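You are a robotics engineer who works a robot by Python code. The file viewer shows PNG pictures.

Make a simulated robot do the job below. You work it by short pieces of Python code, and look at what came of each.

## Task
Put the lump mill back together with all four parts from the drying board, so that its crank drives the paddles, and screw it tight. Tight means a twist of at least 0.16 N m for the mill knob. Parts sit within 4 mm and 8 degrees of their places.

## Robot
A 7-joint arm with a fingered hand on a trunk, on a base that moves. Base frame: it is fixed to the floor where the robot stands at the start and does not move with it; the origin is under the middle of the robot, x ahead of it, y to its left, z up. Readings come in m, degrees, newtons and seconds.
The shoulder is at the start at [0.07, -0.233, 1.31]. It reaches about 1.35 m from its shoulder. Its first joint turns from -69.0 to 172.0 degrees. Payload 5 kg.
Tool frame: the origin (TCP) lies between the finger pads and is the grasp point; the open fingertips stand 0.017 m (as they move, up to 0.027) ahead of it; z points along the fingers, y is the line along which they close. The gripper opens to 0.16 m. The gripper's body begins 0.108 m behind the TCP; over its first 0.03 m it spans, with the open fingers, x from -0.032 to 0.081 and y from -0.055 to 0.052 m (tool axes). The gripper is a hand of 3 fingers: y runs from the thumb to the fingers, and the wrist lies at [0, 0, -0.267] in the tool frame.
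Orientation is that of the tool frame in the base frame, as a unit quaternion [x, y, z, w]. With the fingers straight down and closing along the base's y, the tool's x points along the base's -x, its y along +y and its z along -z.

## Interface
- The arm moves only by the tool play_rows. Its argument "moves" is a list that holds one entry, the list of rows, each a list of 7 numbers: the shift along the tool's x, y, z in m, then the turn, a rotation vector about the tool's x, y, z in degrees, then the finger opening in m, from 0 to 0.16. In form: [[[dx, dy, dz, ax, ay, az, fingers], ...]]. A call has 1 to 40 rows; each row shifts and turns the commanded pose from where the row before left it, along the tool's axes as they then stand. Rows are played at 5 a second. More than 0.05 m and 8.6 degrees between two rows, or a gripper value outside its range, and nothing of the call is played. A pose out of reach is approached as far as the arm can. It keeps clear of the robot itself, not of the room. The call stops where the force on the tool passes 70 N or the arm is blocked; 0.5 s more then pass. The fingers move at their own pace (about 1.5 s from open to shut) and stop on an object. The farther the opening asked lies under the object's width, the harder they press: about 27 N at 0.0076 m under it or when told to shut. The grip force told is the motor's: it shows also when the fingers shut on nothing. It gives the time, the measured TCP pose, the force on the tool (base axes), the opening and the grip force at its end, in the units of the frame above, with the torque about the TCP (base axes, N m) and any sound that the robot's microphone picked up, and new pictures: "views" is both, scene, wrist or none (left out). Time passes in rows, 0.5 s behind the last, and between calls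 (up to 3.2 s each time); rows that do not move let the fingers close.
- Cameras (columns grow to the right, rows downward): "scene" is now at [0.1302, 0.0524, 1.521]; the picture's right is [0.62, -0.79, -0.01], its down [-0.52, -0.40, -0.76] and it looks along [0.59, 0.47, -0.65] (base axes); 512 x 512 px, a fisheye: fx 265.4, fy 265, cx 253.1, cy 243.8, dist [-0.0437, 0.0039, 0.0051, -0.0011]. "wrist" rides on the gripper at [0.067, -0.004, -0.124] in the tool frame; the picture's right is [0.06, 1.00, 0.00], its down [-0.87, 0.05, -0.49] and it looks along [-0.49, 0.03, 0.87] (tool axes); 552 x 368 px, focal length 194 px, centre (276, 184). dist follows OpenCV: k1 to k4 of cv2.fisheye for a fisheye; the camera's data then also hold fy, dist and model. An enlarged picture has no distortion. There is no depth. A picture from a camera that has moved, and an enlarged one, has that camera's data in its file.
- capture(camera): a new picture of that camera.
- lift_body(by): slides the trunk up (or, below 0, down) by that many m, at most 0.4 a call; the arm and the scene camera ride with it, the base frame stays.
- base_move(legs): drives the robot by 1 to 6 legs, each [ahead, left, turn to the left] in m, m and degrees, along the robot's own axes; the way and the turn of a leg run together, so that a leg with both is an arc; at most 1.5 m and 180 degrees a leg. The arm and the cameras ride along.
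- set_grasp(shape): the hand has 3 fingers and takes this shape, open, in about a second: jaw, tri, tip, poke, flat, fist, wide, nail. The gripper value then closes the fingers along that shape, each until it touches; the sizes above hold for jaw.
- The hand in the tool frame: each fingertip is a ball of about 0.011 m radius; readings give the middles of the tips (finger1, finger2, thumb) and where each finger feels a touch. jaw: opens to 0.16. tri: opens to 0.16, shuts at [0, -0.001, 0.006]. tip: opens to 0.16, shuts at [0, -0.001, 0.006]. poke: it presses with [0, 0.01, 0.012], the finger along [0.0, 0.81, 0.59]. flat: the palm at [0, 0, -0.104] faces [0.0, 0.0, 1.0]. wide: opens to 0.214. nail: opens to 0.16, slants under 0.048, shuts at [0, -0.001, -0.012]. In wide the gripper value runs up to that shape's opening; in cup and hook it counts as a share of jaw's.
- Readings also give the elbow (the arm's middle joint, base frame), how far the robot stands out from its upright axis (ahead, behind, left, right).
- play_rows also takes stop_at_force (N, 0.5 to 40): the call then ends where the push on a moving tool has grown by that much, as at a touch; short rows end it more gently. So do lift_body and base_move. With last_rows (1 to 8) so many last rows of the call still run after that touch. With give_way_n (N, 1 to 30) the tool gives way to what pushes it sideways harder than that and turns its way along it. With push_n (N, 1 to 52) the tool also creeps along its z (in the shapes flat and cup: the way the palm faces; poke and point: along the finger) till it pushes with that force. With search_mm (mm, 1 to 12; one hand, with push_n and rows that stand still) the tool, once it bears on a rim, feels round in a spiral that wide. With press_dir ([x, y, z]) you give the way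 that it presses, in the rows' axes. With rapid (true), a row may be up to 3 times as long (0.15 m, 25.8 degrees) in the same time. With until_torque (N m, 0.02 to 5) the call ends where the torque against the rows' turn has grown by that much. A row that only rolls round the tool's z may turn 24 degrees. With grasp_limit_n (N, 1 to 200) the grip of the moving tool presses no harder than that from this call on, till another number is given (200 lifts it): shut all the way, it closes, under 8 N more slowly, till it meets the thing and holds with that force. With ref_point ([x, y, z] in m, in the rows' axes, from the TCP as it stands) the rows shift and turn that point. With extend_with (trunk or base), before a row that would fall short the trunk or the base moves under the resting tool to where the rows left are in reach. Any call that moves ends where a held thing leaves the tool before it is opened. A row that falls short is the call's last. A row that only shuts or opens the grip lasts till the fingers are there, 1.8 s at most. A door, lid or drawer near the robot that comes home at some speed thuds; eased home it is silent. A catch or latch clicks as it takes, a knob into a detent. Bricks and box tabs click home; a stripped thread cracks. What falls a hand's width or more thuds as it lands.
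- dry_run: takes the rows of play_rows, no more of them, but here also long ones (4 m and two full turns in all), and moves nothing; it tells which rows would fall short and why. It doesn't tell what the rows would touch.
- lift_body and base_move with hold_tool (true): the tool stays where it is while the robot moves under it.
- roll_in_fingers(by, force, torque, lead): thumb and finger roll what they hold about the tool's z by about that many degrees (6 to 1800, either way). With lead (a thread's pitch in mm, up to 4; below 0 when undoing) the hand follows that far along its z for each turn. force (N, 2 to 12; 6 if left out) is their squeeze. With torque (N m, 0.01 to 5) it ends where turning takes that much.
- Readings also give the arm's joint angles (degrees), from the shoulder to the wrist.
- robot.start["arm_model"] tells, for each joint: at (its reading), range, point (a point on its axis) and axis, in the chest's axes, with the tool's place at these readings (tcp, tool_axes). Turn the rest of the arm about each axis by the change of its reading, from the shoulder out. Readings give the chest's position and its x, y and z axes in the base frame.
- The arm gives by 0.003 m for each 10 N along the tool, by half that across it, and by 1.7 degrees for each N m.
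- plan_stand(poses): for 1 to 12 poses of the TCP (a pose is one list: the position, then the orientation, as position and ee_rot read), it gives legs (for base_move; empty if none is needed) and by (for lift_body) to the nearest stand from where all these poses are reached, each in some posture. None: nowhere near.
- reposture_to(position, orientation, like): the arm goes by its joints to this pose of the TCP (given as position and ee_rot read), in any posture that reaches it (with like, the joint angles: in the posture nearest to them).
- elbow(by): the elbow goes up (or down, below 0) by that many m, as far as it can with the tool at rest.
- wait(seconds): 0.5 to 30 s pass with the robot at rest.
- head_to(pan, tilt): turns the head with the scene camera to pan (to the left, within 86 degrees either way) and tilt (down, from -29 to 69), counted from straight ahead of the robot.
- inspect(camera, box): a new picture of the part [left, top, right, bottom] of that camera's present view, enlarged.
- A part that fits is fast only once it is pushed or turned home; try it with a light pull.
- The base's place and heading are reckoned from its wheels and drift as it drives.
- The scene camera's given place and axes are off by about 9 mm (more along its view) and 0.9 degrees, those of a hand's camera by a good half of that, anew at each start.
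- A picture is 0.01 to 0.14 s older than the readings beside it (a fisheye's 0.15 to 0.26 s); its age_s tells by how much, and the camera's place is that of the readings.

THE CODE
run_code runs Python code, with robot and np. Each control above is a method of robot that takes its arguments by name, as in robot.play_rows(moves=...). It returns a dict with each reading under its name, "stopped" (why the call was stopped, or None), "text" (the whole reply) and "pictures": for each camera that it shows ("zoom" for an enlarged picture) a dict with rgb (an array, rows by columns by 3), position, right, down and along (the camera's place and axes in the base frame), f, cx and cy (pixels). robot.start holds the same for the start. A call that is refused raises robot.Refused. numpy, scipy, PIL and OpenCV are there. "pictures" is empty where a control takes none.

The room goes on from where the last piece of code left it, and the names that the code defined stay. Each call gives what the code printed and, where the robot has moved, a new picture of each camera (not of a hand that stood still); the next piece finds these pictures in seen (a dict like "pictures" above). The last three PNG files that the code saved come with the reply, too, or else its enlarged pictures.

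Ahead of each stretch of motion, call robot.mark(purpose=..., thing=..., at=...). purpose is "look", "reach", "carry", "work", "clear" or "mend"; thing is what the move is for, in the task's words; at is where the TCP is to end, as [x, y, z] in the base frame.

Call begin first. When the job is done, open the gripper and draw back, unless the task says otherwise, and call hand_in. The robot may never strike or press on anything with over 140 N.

Request:
begin()

```text
The code runs in /workdir/runs/start0.
clock: 0.0
position: [0.6278, -0.1794, 1.1744]
ee_rot: [0.0, 1.0, 0.0, -0.001]
force: [-1.0, 0.6, -0.2]
wrist_torque: [-0.01, 0.01, -0.03]
grip_width: 0.1599
grip_force: 0.0
shape: jaw
fingertips: [[0.0151, 0.0896, 0.0068], [-0.0147, 0.0903, 0.0066], [0.0, -0.092, 0.0057]]
joint angles: [124.2, 40.5, -104.8, 121.4, -83.7, 25.9, 78.9]
elbow: [0.4471, -0.5695, 1.5557]
trunk travel left (down, up): [-0.7, 0.24]
robot x, y, heading: [0.0018, 0.0004, 0.0]
stands out: [0.685, 0.28, 0.28, 0.665]
chest position: [0.0059, -0.0053, 1.3082]
chest axes: [[1.0, 0.0, -0.004], [0.0, 1.0, 0.0038], [0.004, -0.0038, 1.0]]
head pan, tilt: [38.2, 40.7]
at 0 s; pictures: scene, wrist
```

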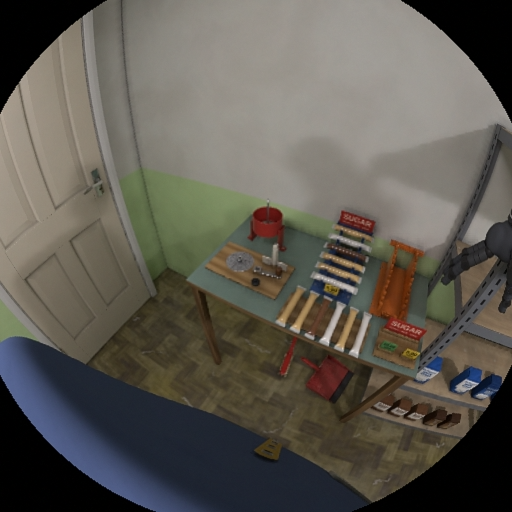

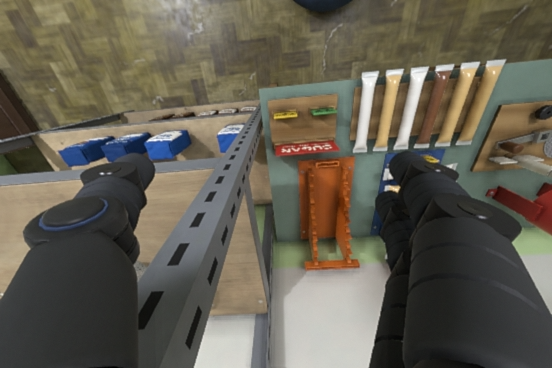

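```python
print(robot.start.keys())
print(robot.start['arm_model'])
for k,v in robot.start['pictures'].items():
    print(k,{a:b for a,b in v.items() if a!='rgb'})
r=robot.inspect(camera='scene',box=[195,190,315,310])
print(r['text'])
print({a:b for a,b in r['pictures']['zoom'].items() if a!='rgb'})
```

```text
dict_keys(['stopped', 'text', 'clock', 'position', 'ee_rot', 'force', 'wrist_torque', 'grip_width', 'grip_force', 'shape', 'fingertips', 'joint angles', 'elbow', 'trunk travel left (down, up)', 'robot x, y, heading', 'stands out', 'chest position', 'chest axes', 'head pan, tilt', 'pictures', 'arm_model'])
{'at': [124.25, 40.51, -104.78, 121.39, -83.69, 25.88, 78.94], 'range': [[-66.0, 170.0], [-23.0, 147.0], [-147.0, 147.0], [2.0, 144.0], [-84.0, 84.0], [-115.0, 115.0], [-172.0, 172.0]], 'point': [[0.0647, -0.1402, 0.0013], [0.0647, -0.2282, 0.0017], [0.1703, -0.3373, 0.0746], [0.4417, -0.5643, 0.2502], [0.5762, -0.1612, 0.2228], [0.6171, -0.1697, 0.1384], [0.6175, -0.1701, 0.0834]], 'axis': [[0.0, -1.0, 0.0038], [0.5661, -0.0032, -0.8243], [0.6267, -0.6479, 0.4329], [-0.4108, 0.1974, 0.8901], [0.8799, -0.17, 0.4437], [0.1923, 0.9813, -0.0054], [0.0069, -0.0069, -1.0]], 'slides': [False, False, False, False, False, False, False], 'tcp': [0.619, -0.1715, -0.1283], 'tool_axes': [[-1.0, 0.0005, -0.0069], [0.0005, 1.0, -0.0069], [0.0069, -0.0069, -1.0]]}
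scene {'position': array([0.1302, 0.0524, 1.521 ]), 'right': array([ 0.6182, -0.786 , -0.0055]), 'down': array([-0.516 , -0.4006, -0.7571]), 'along': array([ 0.5929,  0.4709, -0.6532]), 'f': 265.4, 'cx': 253.1, 'cy': 243.8, 'fy': 265.0, 'dist': array([-0.0437,  0.0039,  0.0051, -0.0011]), 'model': 'fisheye', 'age_s': 0.238}
wrist {'position': array([ 0.5608, -0.1871,  1.2993]), 'right': array([-6.29e-02,  9.98e-01,  8.00e-04]), 'down': array([0.8694, 0.0544, 0.4911]), 'along': array([ 0.49  ,  0.0316, -0.8711]), 'f': 193.6, 'cx': 276.0, 'cy': 184.0, 'age_s': 0.026}
4.08 times; it has an f, cx and cy of its own
{'position': array([0.1302, 0.0524, 1.521 ]), 'right': array([ 0.6182, -0.786 , -0.0055]), 'down': array([-0.516 , -0.4006, -0.7571]), 'along': array([ 0.5929,  0.4709, -0.6532]), 'f': 1082.7, 'cx': 247.3, 'cy': 228.5, 'age_s': 0.238}
at 0 s; pictures: 002_zoom.png
```

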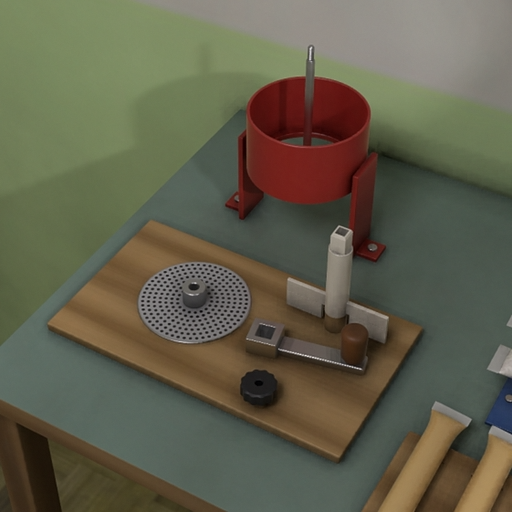

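```python
from PIL import Image
import cv2, pickle
def show(p,name,scale=1):
    im=Image.fromarray(p['rgb'].astype('uint8'))
    if scale!=1: im=im.resize((int(im.width*scale),int(im.height*scale)),Image.LANCZOS)
    im.save(name)
def meta(p): return {a:b for a,b in p.items() if a!='rgb'}
Z={}
for n,b in {'mill':[235,192,305,262],'parts':[235,230,305,300],'disc':[200,225,270,295]}.items():
    r=robot.inspect(camera='scene',box=b)
    Z[n]=r['pictures']['zoom']; print(n,r['text'])
    show(Z[n],n+'.png',2)
```

```text
mill 7.12 times; it has an f, cx and cy of its own
parts 7.09 times; it has an f, cx and cy of its own
disc 7.10 times; it has an f, cx and cy of its own
at 0 s; pictures: mill.png, parts.png, disc.png
```

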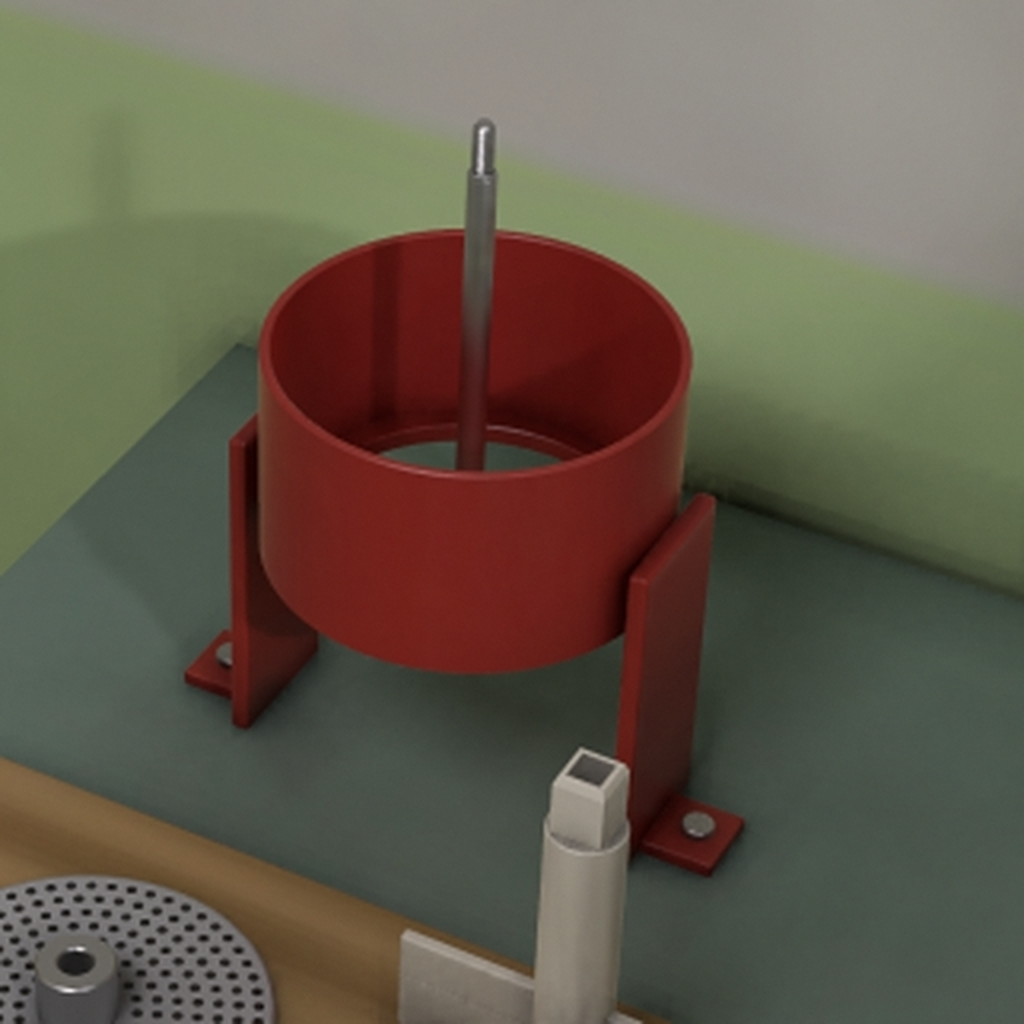

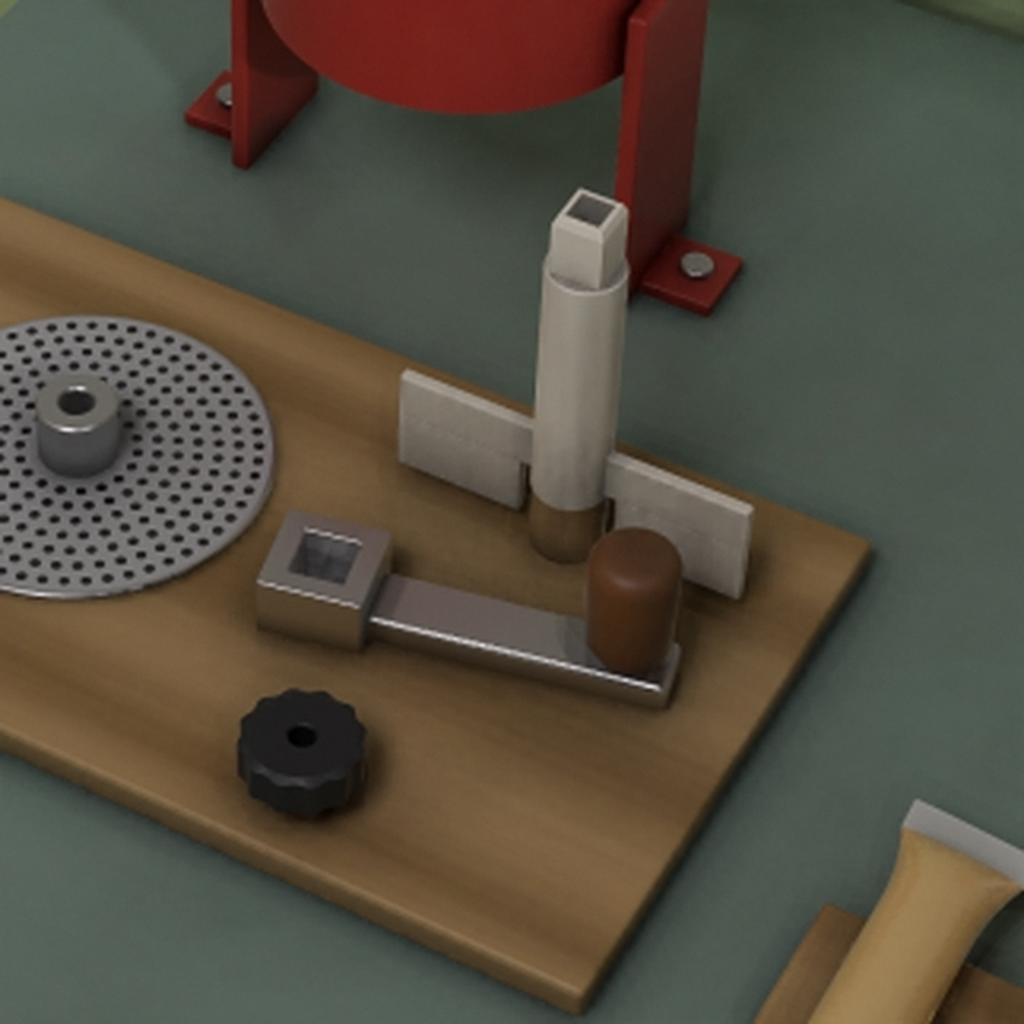

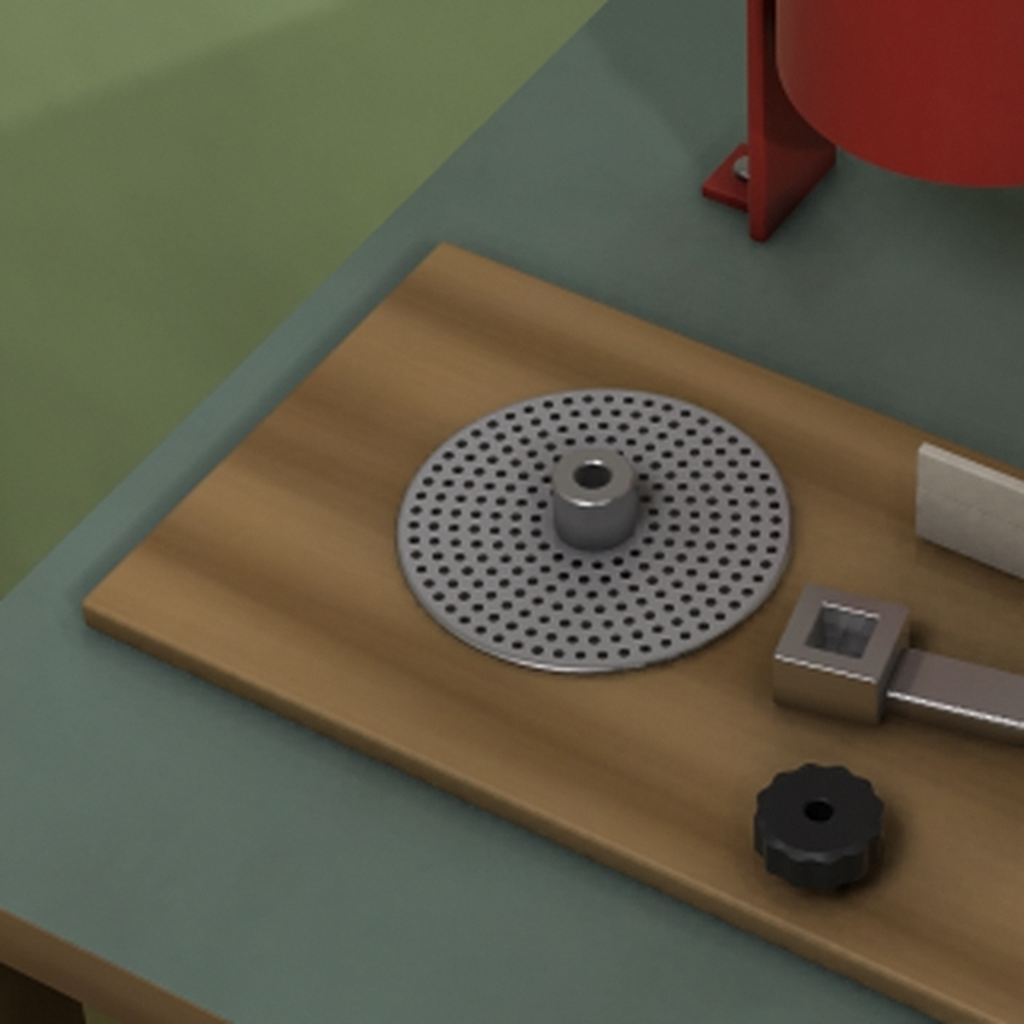

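```python
for n,b in {'w1':[432,80,552,260],'w2':[250,40,410,200]}.items():
    r=robot.inspect(camera='wrist',box=b)
    Z[n]=r['pictures']['zoom']; print(n,r['text'],meta(Z[n]),Z[n]['rgb'].shape)
    show(Z[n],n+'.png',2)
r=robot.inspect(camera='scene',box=[180,180,450,450])
Z['tab']=r['pictures']['zoom']; print(meta(Z['tab'])); show(Z['tab'],'tab.png',2)
for n in ['mill','parts','disc']: print(n,meta(Z[n]))
```

```text
w1 2.04 times; it has an f, cx and cy of its own {'position': array([ 0.5608, -0.1871,  1.2993]), 'right': array([-6.29e-02,  9.98e-01,  8.00e-04]), 'down': array([0.8694, 0.0544, 0.4911]), 'along': array([ 0.49  ,  0.0316, -0.8711]), 'f': 395.7, 'cx': -12.3, 'cy': 212.6, 'age_s': 0.026} (368, 552, 3)
w2 2.30 times; it has an f, cx and cy of its own {'position': array([ 0.5608, -0.1871,  1.2993]), 'right': array([-6.29e-02,  9.98e-01,  8.00e-04]), 'down': array([0.8694, 0.0544, 0.4911]), 'along': array([ 0.49  ,  0.0316, -0.8711]), 'f': 445.2, 'cx': 151.8, 'cy': 331.2, 'age_s': 0.026} (368, 552, 3)
{'position': array([0.1302, 0.0524, 1.521 ]), 'right': array([ 0.6182, -0.786 , -0.0055]), 'down': array([-0.516 , -0.4006, -0.7571]), 'along': array([ 0.5929,  0.4709, -0.6532]), 'f': 202.9, 'cx': 76.8, 'cy': 76.8, 'age_s': 0.238}
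mill {'position': array([0.1302, 0.0524, 1.521 ]), 'right': array([ 0.6182, -0.786 , -0.0055]), 'down': array([-0.516 , -0.4006, -0.7571]), 'along': array([ 0.5929,  0.4709, -0.6532]), 'f': 1888.6, 'cx': 131.1, 'cy': 380.0, 'age_s': 0.238}
parts {'position': array([0.1302, 0.0524, 1.521 ]), 'right': array([ 0.6182, -0.786 , -0.0055]), 'down': array([-0.516 , -0.4006, -0.7571]), 'along': array([ 0.5929,  0.4709, -0.6532]), 'f': 1881.6, 'cx': 131.1, 'cy': 99.7, 'age_s': 0.238}
disc {'position': array([0.1302, 0.0524, 1.521 ]), 'right': array([ 0.6182, -0.786 , -0.0055]), 'down': array([-0.516 , -0.4006, -0.7571]), 'along': array([ 0.5929,  0.4709, -0.6532]), 'f': 1885.1, 'cx': 389.3, 'cy': 136.1, 'age_s': 0.238}
at 0 s; pictures: w1.png, w2.png, tab.png
```

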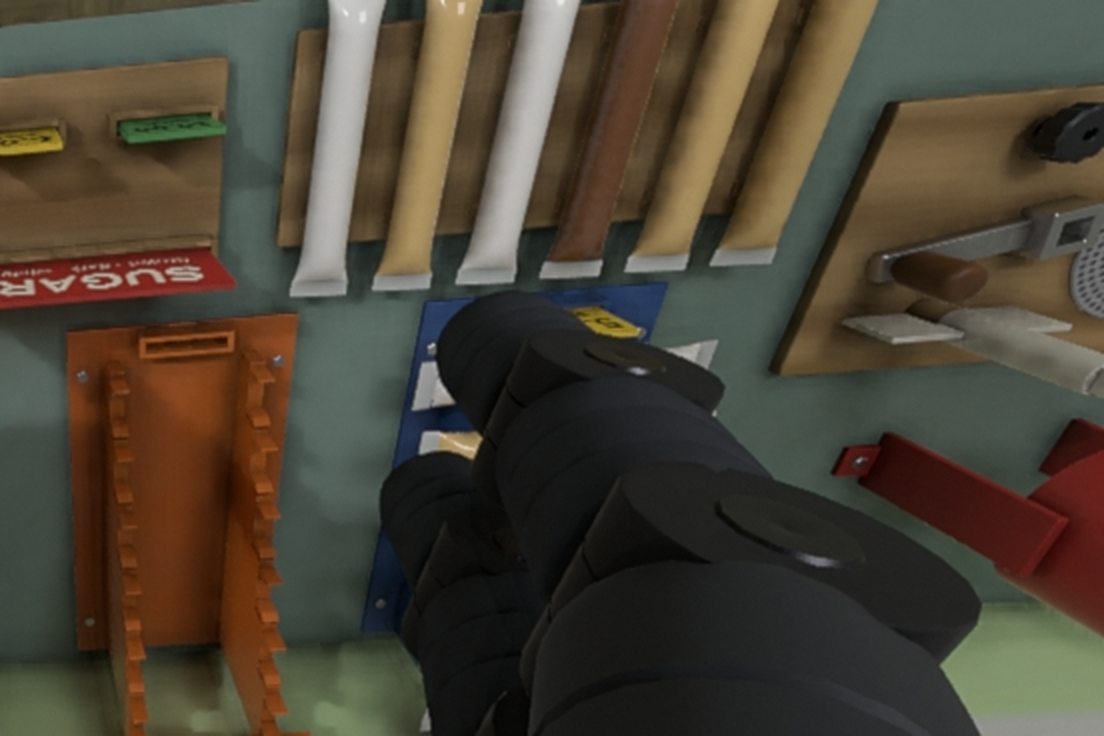

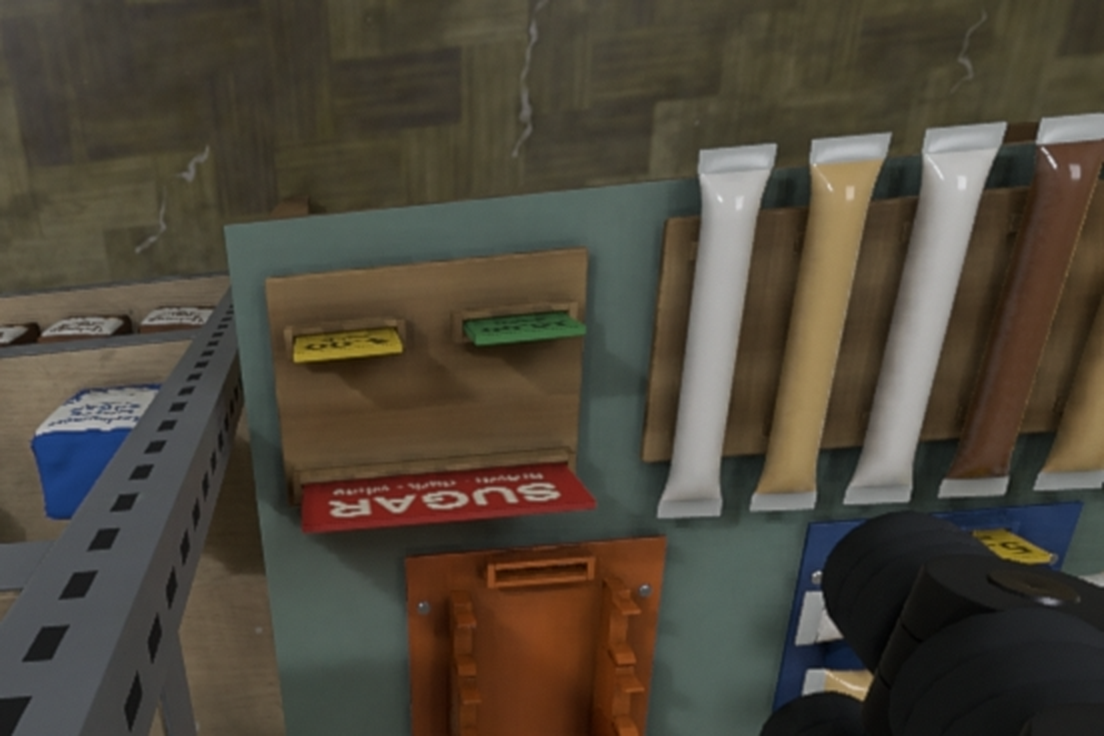

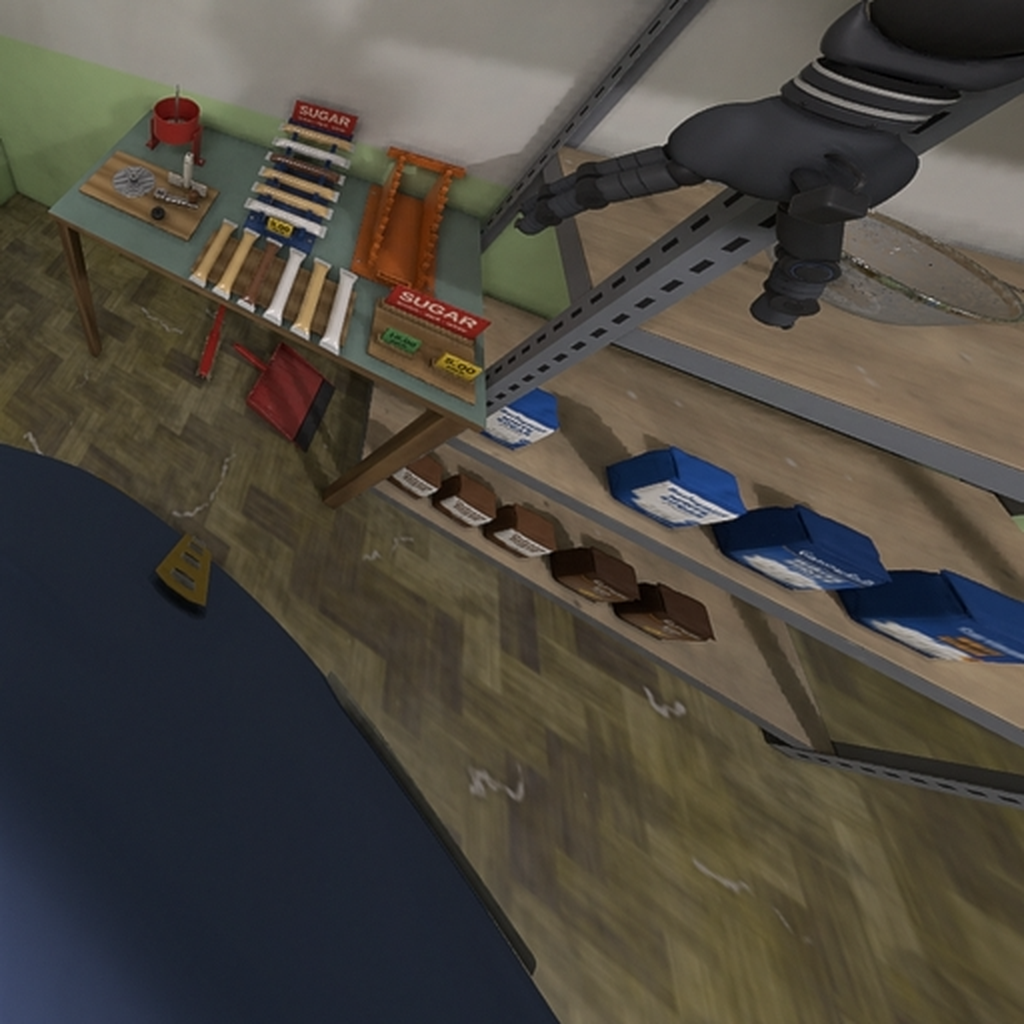

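```python
from scipy.spatial.transform import Rotation as R
def ray(p,u,v,s=1):
    # (u,v) in a picture scaled by s
    u=(u+0.5)/s-0.5; v=(v+0.5)/s-0.5
    x=(u-p['cx'])/p['f']; y=(v-p['cy'])/p.get('fy',p['f'])
    if p.get('model')=='fisheye':
        pt=cv2.fisheye.undistortPoints(np.array([[[x,y]]],float),np.eye(3),np.array(p['dist'],float))[0,0]
        x,y=pt
    d=p['right']*x+p['down']*y+p['along']
    return np.array(p['position'],float),d/np.linalg.norm(d)
def tri(rays):
    A=np.zeros((3,3));b=np.zeros(3)
    for o,d in rays:
        M=np.eye(3)-np.outer(d,d);A+=M;b+=M@o
    X=np.linalg.solve(A,b)
    return X,[float(np.linalg.norm(np.cross(X-o,d))) for o,d in rays]
def onz(p,u,v,z,s=1):
    o,d=ray(p,u,v,s); return o+d*(z-o[2])/d[2]
def proj(p,X,s=1):
    d=np.array(X)-p['position']
    M=np.array([p['right'],p['down'],p['along']]).T
    c=np.linalg.solve(M,d); x,y=c[0]/c[2],c[1]/c[2]
    if p.get('model')=='fisheye':
        x,y=cv2.fisheye.distortPoints(np.array([[[x,y]]],float),np.eye(3),np.array(p['dist'],float))[0,0]
    u=x*p['f']+p['cx'];v=y*p.get('fy',p['f'])+p['cy']
    return np.array([(u+.5)*s-.5,(v+.5)*s-.5])
np.set_printoptions(precision=4,suppress=True)
print('board near right',tri([ray(Z['parts'],580,993,2),ray(Z['w1'],897,103,2)]))
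print('board far right',tri([ray(Z['parts'],871,541,2),ray(Z['w1'],779,375,2)]))
print('screw',tri([ray(Z['parts'],697,263,2),ray(Z['w1'],861,462,2)]))
print('knob',tri([ray(Z['parts'],301,736,2),ray(Z['w1'],1092,131,2)]))
print('sock',tri([ray(Z['parts'],326,556,2),ray(Z['w1'],1075,230,2)]))
print('rotor top',tri([ray(Z['parts'],590,209,2),ray(Z['w1'],1104,382,2)]))
print('table corner',tri([ray(Z['tab'],485,424,2),ray(Z['w2'],225,226,2)]))
```

```text
board near right (array([0.5874, 0.3256, 0.8294]), [0.001145423693612633, 0.00114542369361265])
board far right (array([0.7496, 0.3476, 0.8326]), [0.0033058335943860506, 0.003305833594386176])
screw (array([0.8097, 0.4395, 0.8344]), [0.0031741968131436707, 0.0031741968131435666])
knob (array([0.5923, 0.4091, 0.8549]), [0.0019378072021167439, 0.0019378072021165977])
sock (array([0.6434, 0.4408, 0.8536]), [0.0024202169734289705, 0.002420216973428982])
rotor top (array([0.7073, 0.4115, 0.9316]), [0.002447007098042167, 0.002447007098042189])
table corner (array([ 0.5934, -0.2206,  0.8047]), [0.004183542014295979, 0.004183542014295825])
at 0 s; pictures: none, as the robot has not moved
```

```python
zb=0.831
P=Z['parts'];D=Z['disc'];M=Z['mill']
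print('board',[onz(P,580,993,zb,2),onz(P,871,541,zb,2),onz(D,443,243,zb,2),onz(D,85,603,zb,2)])
print('disc',onz(D,398,530,zb+.002,2),onz(D,792,520,zb+.002,2),onz(D,600,388,zb+.002,2),onz(D,590,670,zb+.002,2))
for z in [.85,.855,.86]: print('hub top',z,onz(D,593,474,z,2),np.linalg.norm(onz(D,552,476,z,2)-onz(D,636,476,z,2)),np.linalg.norm(onz(D,574,476,z,2)-onz(D,611,476,z,2)))
print('feet',onz(M,699,824,.826,2),onz(M,228,652,.826,2))
c=(onz(M,699,824,.826,2)+onz(M,228,652,.826,2))/2
print(c)
for z in np.arange(.9,1.06,.02): print(z,proj(M,[c[0],c[1],z],2))
print('shelf upright', tri([ray(Z['tab'],737,243,2),ray(Z['w2'],45,640,2)]))
```

```text
board [array([0.5852, 0.3241, 0.831 ]), array([0.747, 0.346, 0.831]), array([0.7083, 0.6329, 0.831 ]), array([0.5469, 0.6099, 0.831 ])]
disc [0.6139 0.5633 0.833 ] [0.6795 0.485  0.833 ] [0.6876 0.5571 0.833 ] [0.6068 0.4919 0.833 ]
hub top 0.85 [0.6478 0.525  0.85  ] 0.021558247260474513 0.009495954470329198
hub top 0.855 [0.6439 0.5214 0.855 ] 0.021397604583421655 0.009425194749983996
hub top 0.86 [0.6401 0.5179 0.86  ] 0.021236961906368937 0.009354435029638687
feet [0.8138 0.4417 0.826 ] [0.7929 0.5913 0.826 ]
[0.8033 0.5165 0.826 ]
0.9 [464.8108 527.6868]
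0.92 [467.0156 468.0584]
0.9400000000000001 [469.2781 406.8676]
0.9600000000000001 [471.6008 344.052 ]
0.9800000000000001 [473.986  279.5462]
1.0 [476.4362 213.2809]
1.02 [478.9542 145.1832]
1.04 [481.5427  75.1761]
1.06 [484.2049   3.178 ]
shelf upright (array([ 0.5945, -0.203 ,  1.2397]), [0.0019196374869152864, 0.0019196374869152664])
at 0 s; pictures: none, as the robot has not moved
```

```python
S0=robot.start['pictures']['scene'];W0=robot.start['pictures']['wrist']
for uv in [(157,293),(120,328),(88,360),(162,267),(218,364),(343,421),(286,376),(330,402)]:
    print(uv,onz(S0,*uv,0))
def plane_line(p,a,b,s=1):
    o,d1=ray(p,*a,s);_,d2=ray(p,*b,s)
    return o[:2],d1[:2]/np.linalg.norm(d1[:2]),d2[:2]/np.linalg.norm(d2[:2])
def isect(o1,d1,o2,d2):
    t=np.linalg.solve(np.array([d1,-d2]).T,o2-o1);return o1+t[0]*d1
ow,wl,wr=plane_line(W0,(137,350),(208,350))
os_,sl,sr=plane_line(Z['tab'],(700,215),(740,273),2)
print(wl,wr,sl,sr)
for a in (wl,wr):
    for b in (sl,sr): print(isect(ow,a,os_,b))
print('table FL',onz(S0,188,281,.82),'FR',onz(S0,414,377,.82),'BL',onz(M,240,343,.82,2))
def quat(yaw): # tool down, yaw about base z from the start orientation
    return (R.from_euler('z',yaw,degrees=True)*R.from_quat([0,1,0,0])).as_quat()
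poses=[[.645,.524,.85,*quat(8)],[.803,.516,1.08,*quat(8)],[.803,.516,.91,*quat(8)],[.643,.44,.85,*quat(100)],[.592,.409,.85,*quat(8)]]
print(robot.plan_stand(poses=[list(map(float,p)) for p in poses])['text'])
```

```text
(157, 293) [0.6079 1.3726 0.    ]
(120, 328) [0.2013 1.3301 0.    ]
(88, 360) [-0.1527  1.2888  0.    ]
(162, 267) [0.8109 1.5662 0.    ]
(218, 364) [0.4962 0.6232 0.    ]
(343, 421) [ 0.6168 -0.1998  0.    ]
(286, 376) [0.6844 0.2502 0.    ]
(330, 402) [ 0.6833 -0.0662  0.    ]
[ 0.895  -0.4461] [ 0.9774 -0.2116] [ 0.9015 -0.4327] [ 0.8629 -0.5053]
[-1.2186  0.6998]
[ 0.4157 -0.1148]
[ 0.6854 -0.2141]
[ 0.5265 -0.1797]
table FL [0.4633 0.6156 0.82  ] FR [ 0.5799 -0.2068  0.82  ] BL [0.9257 0.6924 0.82  ]
legs: [[0.15, 0.15, 0.0]]
by: 0.0
at 0 s; pictures: scene, wrist
```

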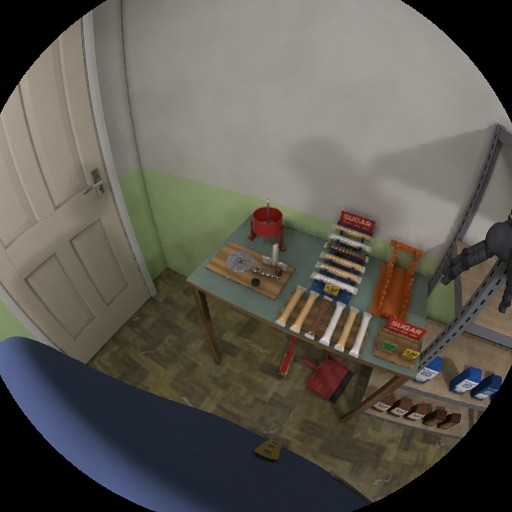

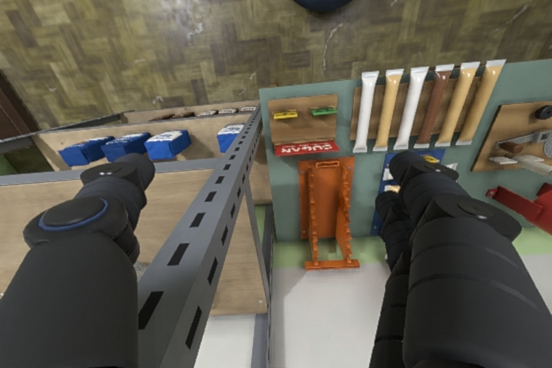

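```python
from scipy.optimize import least_squares
AM=robot.start['arm_model']
q0=np.array(AM['at']);rng=np.array(AM['range']);pts=np.array(AM['point']);axs=np.array(AM['axis']);axs/=np.linalg.norm(axs,axis=1)[:,None]
T0=np.eye(4);T0[:3,:3]=R.from_matrix(np.array(AM['tool_axes']).T).as_matrix();T0[:3,3]=AM['tcp']
def fk(q):
    T=np.eye(4);js=[]
    for i in range(7):
        js.append(T[:3,:3]@pts[i]+T[:3,3])
        Ri=R.from_rotvec(axs[i]*np.radians(q[i]-q0[i])).as_matrix()
        Ti=np.eye(4);Ti[:3,:3]=Ri;Ti[:3,3]=pts[i]-Ri@pts[i];T=T@Ti
    return T@T0,np.array(js)
def ik(p,Rm,qs):
    mid=rng.mean(1);half=(rng[:,1]-rng[:,0])/2
    def f(q):
        T,_=fk(q)
        return np.r_[(T[:3,3]-p)*100,R.from_matrix(T[:3,:3]@Rm.T).as_rotvec()*30,0.05*((q-mid)/half)**3]
    s=least_squares(f,np.clip(qs,rng[:,0]+.1,rng[:,1]-.1),bounds=(rng[:,0],rng[:,1]),max_nfev=60)
    return s.x,np.linalg.norm(s.fun[:6])
for (bx,by,h,dz) in [(0.0,0.45,8,0),(0.0,0.6,8,0),(-0.05,0.6,8,0),(0.05,0.6,8,0),(0.05,0.45,8,0)]:
    print(bx,by,h,dz)
    Rb=R.from_euler('z',h,degrees=True).as_matrix();c0=np.array([bx,by,1.308+dz]);q=q0.copy()
    for p in poses:
        q,e=ik(Rb.T@(np.array(p[:3])-c0),Rb.T@R.from_quat(p[3:]).as_matrix(),q)
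        print('   ',np.round(p[:3],2),np.round(q),round(e,3),np.round(Rb@fk(q)[1][3]+c0,2))
# shelf front edge
def plane(p,a,b,s=1):
    o,d1=ray(p,*a,s);_,d2=ray(p,*b,s);n=np.cross(d1,d2);return n/np.linalg.norm(n),o
n1,o1=plane(Z['tab'],(650,330),(1020,463),2)
for uv in [(20,176),(190,161)]:
    o,d=ray(W0,*uv);print(o+d*(n1@(o1-o))/(n1@d))
```

```text
0.0 0.45 8 0
    [0.64 0.52 0.85] [ 102.   20. -119.  112.  -63.    2.   89.] 0.0 [0.64 0.14 1.41]
    [0.8  0.52 1.08] [ 119.   19. -121.   94.  -67.   27.   73.] 0.001 [0.59 0.15 1.56]
    [0.8  0.52 0.91] [ 106.   19. -121.   92.  -64.   14.   73.] 0.0 [0.64 0.16 1.44]
    [0.64 0.44 0.85] [ 102.   29. -120.  117.  -64.   -1.   -8.] 0.0 [0.62 0.06 1.4 ]
    [0.59 0.41 0.85] [  98.   34. -115.  124.  -69.   -5.   87.] 0.002 [0.61 0.01 1.37]
0.0 0.6 8 0
    [0.64 0.52 0.85] [ 102.   37. -120.  119.  -65.   -2.   79.] 0.0 [0.6  0.14 1.39]
    [0.8  0.52 1.08] [ 121.   32. -122.  100.  -71.   23.   64.] 0.0 [0.56 0.17 1.55]
    [0.8  0.52 0.91] [ 107.   33. -122.   99.  -66.   11.   64.] 0.0 [0.6  0.17 1.43]
    [0.64 0.44 0.85] [ 102.   46. -121.  121.  -67.   -4.  -20.] 0.0 [0.55 0.06 1.38]
    [0.59 0.41 0.85] [ 102.   51. -121.  128.  -68.   -7.   73.] 0.0 [0.52 0.02 1.37]
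-0.05 0.6 8 0
    [0.64 0.52 0.85] [ 102.   36. -120.  112.  -65.    1.   74.] 0.0 [0.55 0.15 1.39]
    [0.8  0.52 1.08] [ 120.   29. -124.   92.  -70.   25.   59.] 0.001 [0.52 0.2  1.55]
    [0.8  0.52 0.91] [ 106.   30. -122.   91.  -66.   13.   59.] 0.0 [0.56 0.2  1.43]
    [0.64 0.44 0.85] [ 102.   45. -120.  114.  -67.   -1.  -25.] 0.0 [0.51 0.07 1.38]
    [0.59 0.41 0.85] [ 102.   50. -120.  121.  -68.   -4.   69.] 0.0 [0.48 0.03 1.37]
0.05 0.6 8 0
    [0.64 0.52 0.85] [ 102.   37. -121.  125.  -65.   -5.   84.] 0.0 [0.65 0.14 1.39]
    [0.8  0.52 1.08] [ 122.   35. -122.  108.  -70.   22.   70.] 0.001 [0.6  0.15 1.55]
    [0.8  0.52 0.91] [ 108.   35. -122.  107.  -66.    8.   69.] 0.0 [0.64 0.16 1.44]
    [0.64 0.44 0.85] [ 102.   47. -121.  127.  -67.   -6.  -16.] 0.0 [0.6  0.05 1.38]
    [0.59 0.41 0.85] [ 102.   52. -122.  134.  -68.  -10.   78.] 0.0 [0.57 0.02 1.37]
0.05 0.45 8 0
    [0.64 0.52 0.85] [ 102.   20. -119.  118.  -62.   -1.   95.] 0.0 [0.69 0.15 1.41]
    [0.8  0.52 1.08] [ 120.   21. -119.  101.  -67.   24.   78.] 0.001 [0.64 0.13 1.57]
    [0.8  0.52 0.91] [ 107.   20. -120.  100.  -63.   12.   78.] 0.0 [0.68 0.14 1.45]
    [0.64 0.44 0.85] [ 102.   29. -120.  123.  -64.   -3.   -2.] 0.0 [0.67 0.06 1.4 ]
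    [0.59 0.41 0.85] [ 102.   32. -121.  130.  -64.   -7.   94.] 0.0 [0.66 0.03 1.4 ]
[ 0.7109 -0.5476  1.0499]
[ 0.672  -0.2993  1.0498]
at 0 s; pictures: none, as the robot has not moved
```

```python
robot.mark(purpose='reach',thing='sieve disc',at=[0.57,0.32,1.174])
r=robot.base_move(legs=[[-0.06,0.5,0]])
print(r['text'])
r=robot.head_to(pan=0,tilt=44)
print(r['text'])
last=r
```

```text
clock: 3.1
position: [0.5673, 0.3313, 1.1741]
ee_rot: [-0.003, 1.0, 0.002, -0.001]
force: [-0.1, -0.4, -0.8]
wrist_torque: [0.0, -0.03, 0.0]
grip_width: 0.16
grip_force: 0.0
shape: jaw
fingertips: [[0.0145, 0.0904, 0.0061], [-0.015, 0.0905, 0.0061], [0.0, -0.092, 0.0057]]
joint angles: [124.2, 40.7, -104.8, 121.4, -83.7, 25.9, 78.8]
elbow: [0.3874, -0.0573, 1.5547]
trunk travel left (down, up): [-0.7, 0.24]
robot x, y, heading: [-0.0645, 0.5093, 0.6]
stands out: [0.686, 0.28, 0.28, 0.667]
chest position: [-0.0575, 0.5029, 1.3104]
chest axes: [[1.0, 0.0078, -0.0041], [-0.0078, 1.0, 0.0045], [0.0041, -0.0045, 1.0]]
head pan, tilt: [38.2, 40.7]
clock: 4.5
position: [0.5675, 0.3332, 1.1738]
ee_rot: [-0.003, 1.0, 0.001, -0.001]
force: [-0.2, 0.6, -0.2]
wrist_torque: [-0.01, 0.02, 0.03]
grip_width: 0.16
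grip_force: 0.2
shape: jaw
fingertips: [[0.0145, 0.0904, 0.0061], [-0.015, 0.0905, 0.0061], [0.0, -0.092, 0.0057]]
joint angles: [124.2, 40.5, -104.8, 121.3, -83.7, 25.9, 78.9]
elbow: [0.3894, -0.0598, 1.5547]
trunk travel left (down, up): [-0.7, 0.24]
robot x, y, heading: [-0.0645, 0.5088, 0.6]
stands out: [0.686, 0.28, 0.28, 0.665]
chest position: [-0.0575, 0.5032, 1.3105]
chest axes: [[1.0, 0.0075, -0.004], [-0.0075, 1.0, 0.0039], [0.004, -0.0038, 1.0]]
head pan, tilt: [0.0, 44.0]
at 5 s; pictures: scene, wrist
```

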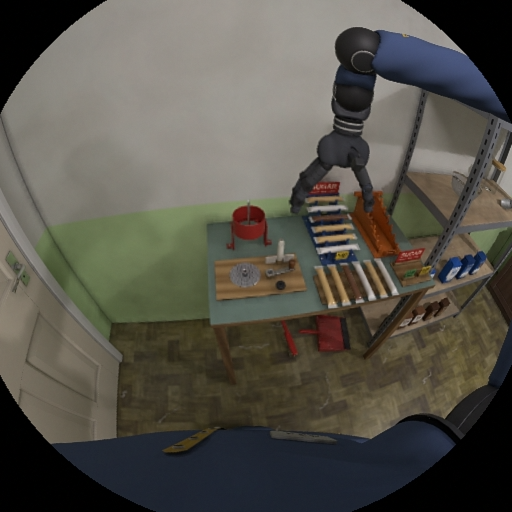

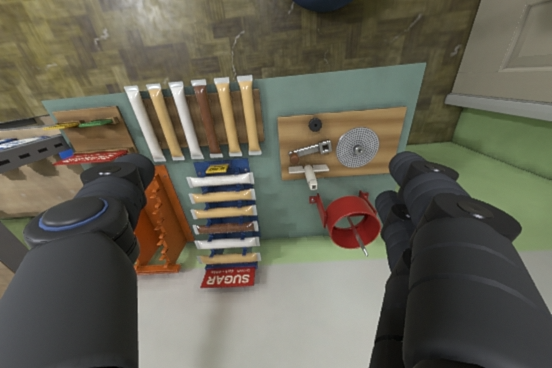

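```python
def zoom(n,cam,b,s=2):
    r=robot.inspect(camera=cam,box=[int(x) for x in b])
    Z[n]=r['pictures']['zoom']; Z[n]['tcp']=last['position'];Z[n]['rot']=last['ee_rot'];Z[n]['cam']=cam
    show(Z[n],n+'.png',s); print(n,meta(Z[n]))
    return Z[n]
zoom('s2m','scene',[215,190,285,260])
zoom('s2p','scene',[250,232,312,294])
zoom('s2d','scene',[208,240,278,310])
```

```text
s2m {'position': array([0.0848, 0.5031, 1.5154]), 'right': array([ 0.0075, -1.    , -0.0039]), 'down': array([-0.6975, -0.0024, -0.7166]), 'along': array([ 0.7165,  0.0081, -0.6975]), 'f': 1895.7, 'cx': 278.8, 'cy': 394.4, 'age_s': 0.224, 'tcp': [0.5675, 0.3332, 1.1738], 'rot': [-0.003, 1.0, 0.001, -0.001], 'cam': 'scene'}
s2p {'position': array([0.0848, 0.5031, 1.5154]), 'right': array([ 0.0075, -1.    , -0.0039]), 'down': array([-0.6975, -0.0024, -0.7166]), 'along': array([ 0.7165,  0.0081, -0.6975]), 'f': 1910.0, 'cx': 48.1, 'cy': 112.3, 'age_s': 0.224, 'tcp': [0.5675, 0.3332, 1.1738], 'rot': [-0.003, 1.0, 0.001, -0.001], 'cam': 'scene'}
s2d {'position': array([0.0848, 0.5031, 1.5154]), 'right': array([ 0.0075, -1.    , -0.0039]), 'down': array([-0.6975, -0.0024, -0.7166]), 'along': array([ 0.7165,  0.0081, -0.6975]), 'f': 1871.2, 'cx': 330.1, 'cy': 27.3, 'age_s': 0.224, 'tcp': [0.5675, 0.3332, 1.1738], 'rot': [-0.003, 1.0, 0.001, -0.001], 'cam': 'scene'}
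at 5 s; pictures: s2m.png, s2p.png, s2d.png
```

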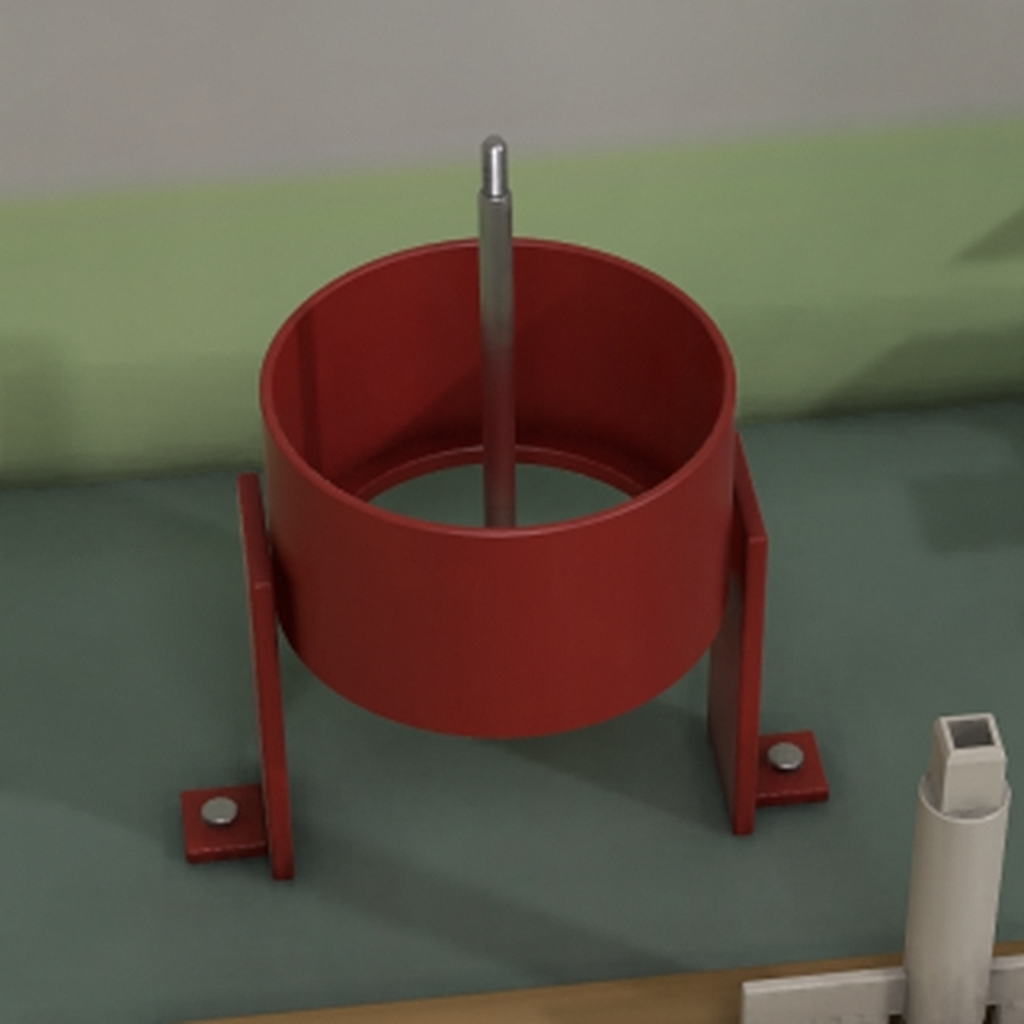

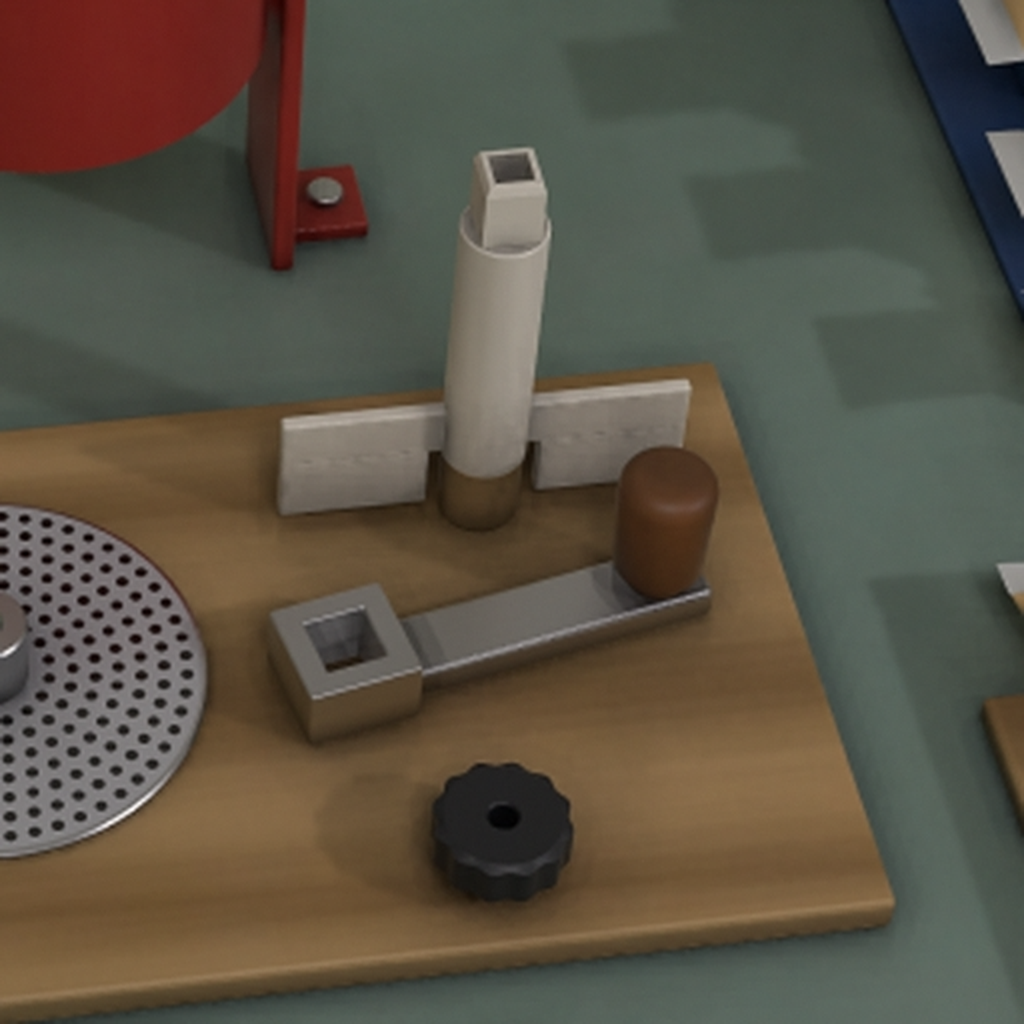

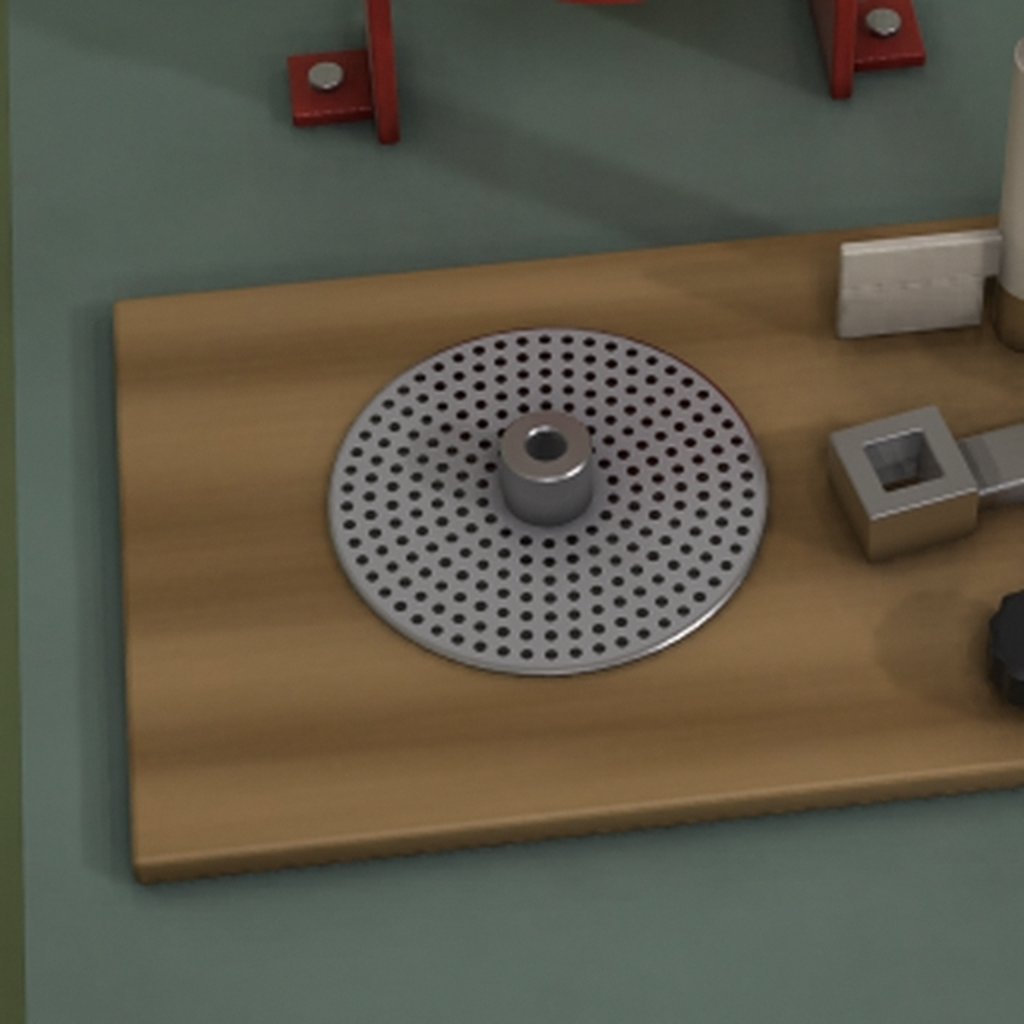

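```python
zoom('w2m','wrist',[295,182,409,258])
zoom('w2p','wrist',[268,102,412,198])
```

```text
w2m {'position': array([0.5013, 0.3243, 1.2991]), 'right': array([-0.0692,  0.9976,  0.0011]), 'down': array([0.87  , 0.0599, 0.4895]), 'along': array([ 0.4882,  0.0348, -0.8721]), 'f': 937.2, 'cx': -92.0, 'cy': 9.7, 'age_s': 0.045, 'tcp': [0.5675, 0.3332, 1.1738], 'rot': [-0.003, 1.0, 0.001, -0.001], 'cam': 'wrist'}
w2p {'position': array([0.5013, 0.3243, 1.2991]), 'right': array([-0.0692,  0.9976,  0.0011]), 'down': array([0.87  , 0.0599, 0.4895]), 'along': array([ 0.4882,  0.0348, -0.8721]), 'f': 742.0, 'cx': 30.7, 'cy': 314.3, 'age_s': 0.045, 'tcp': [0.5675, 0.3332, 1.1738], 'rot': [-0.003, 1.0, 0.001, -0.001], 'cam': 'wrist'}
at 5 s; pictures: w2m.png, w2p.png
```

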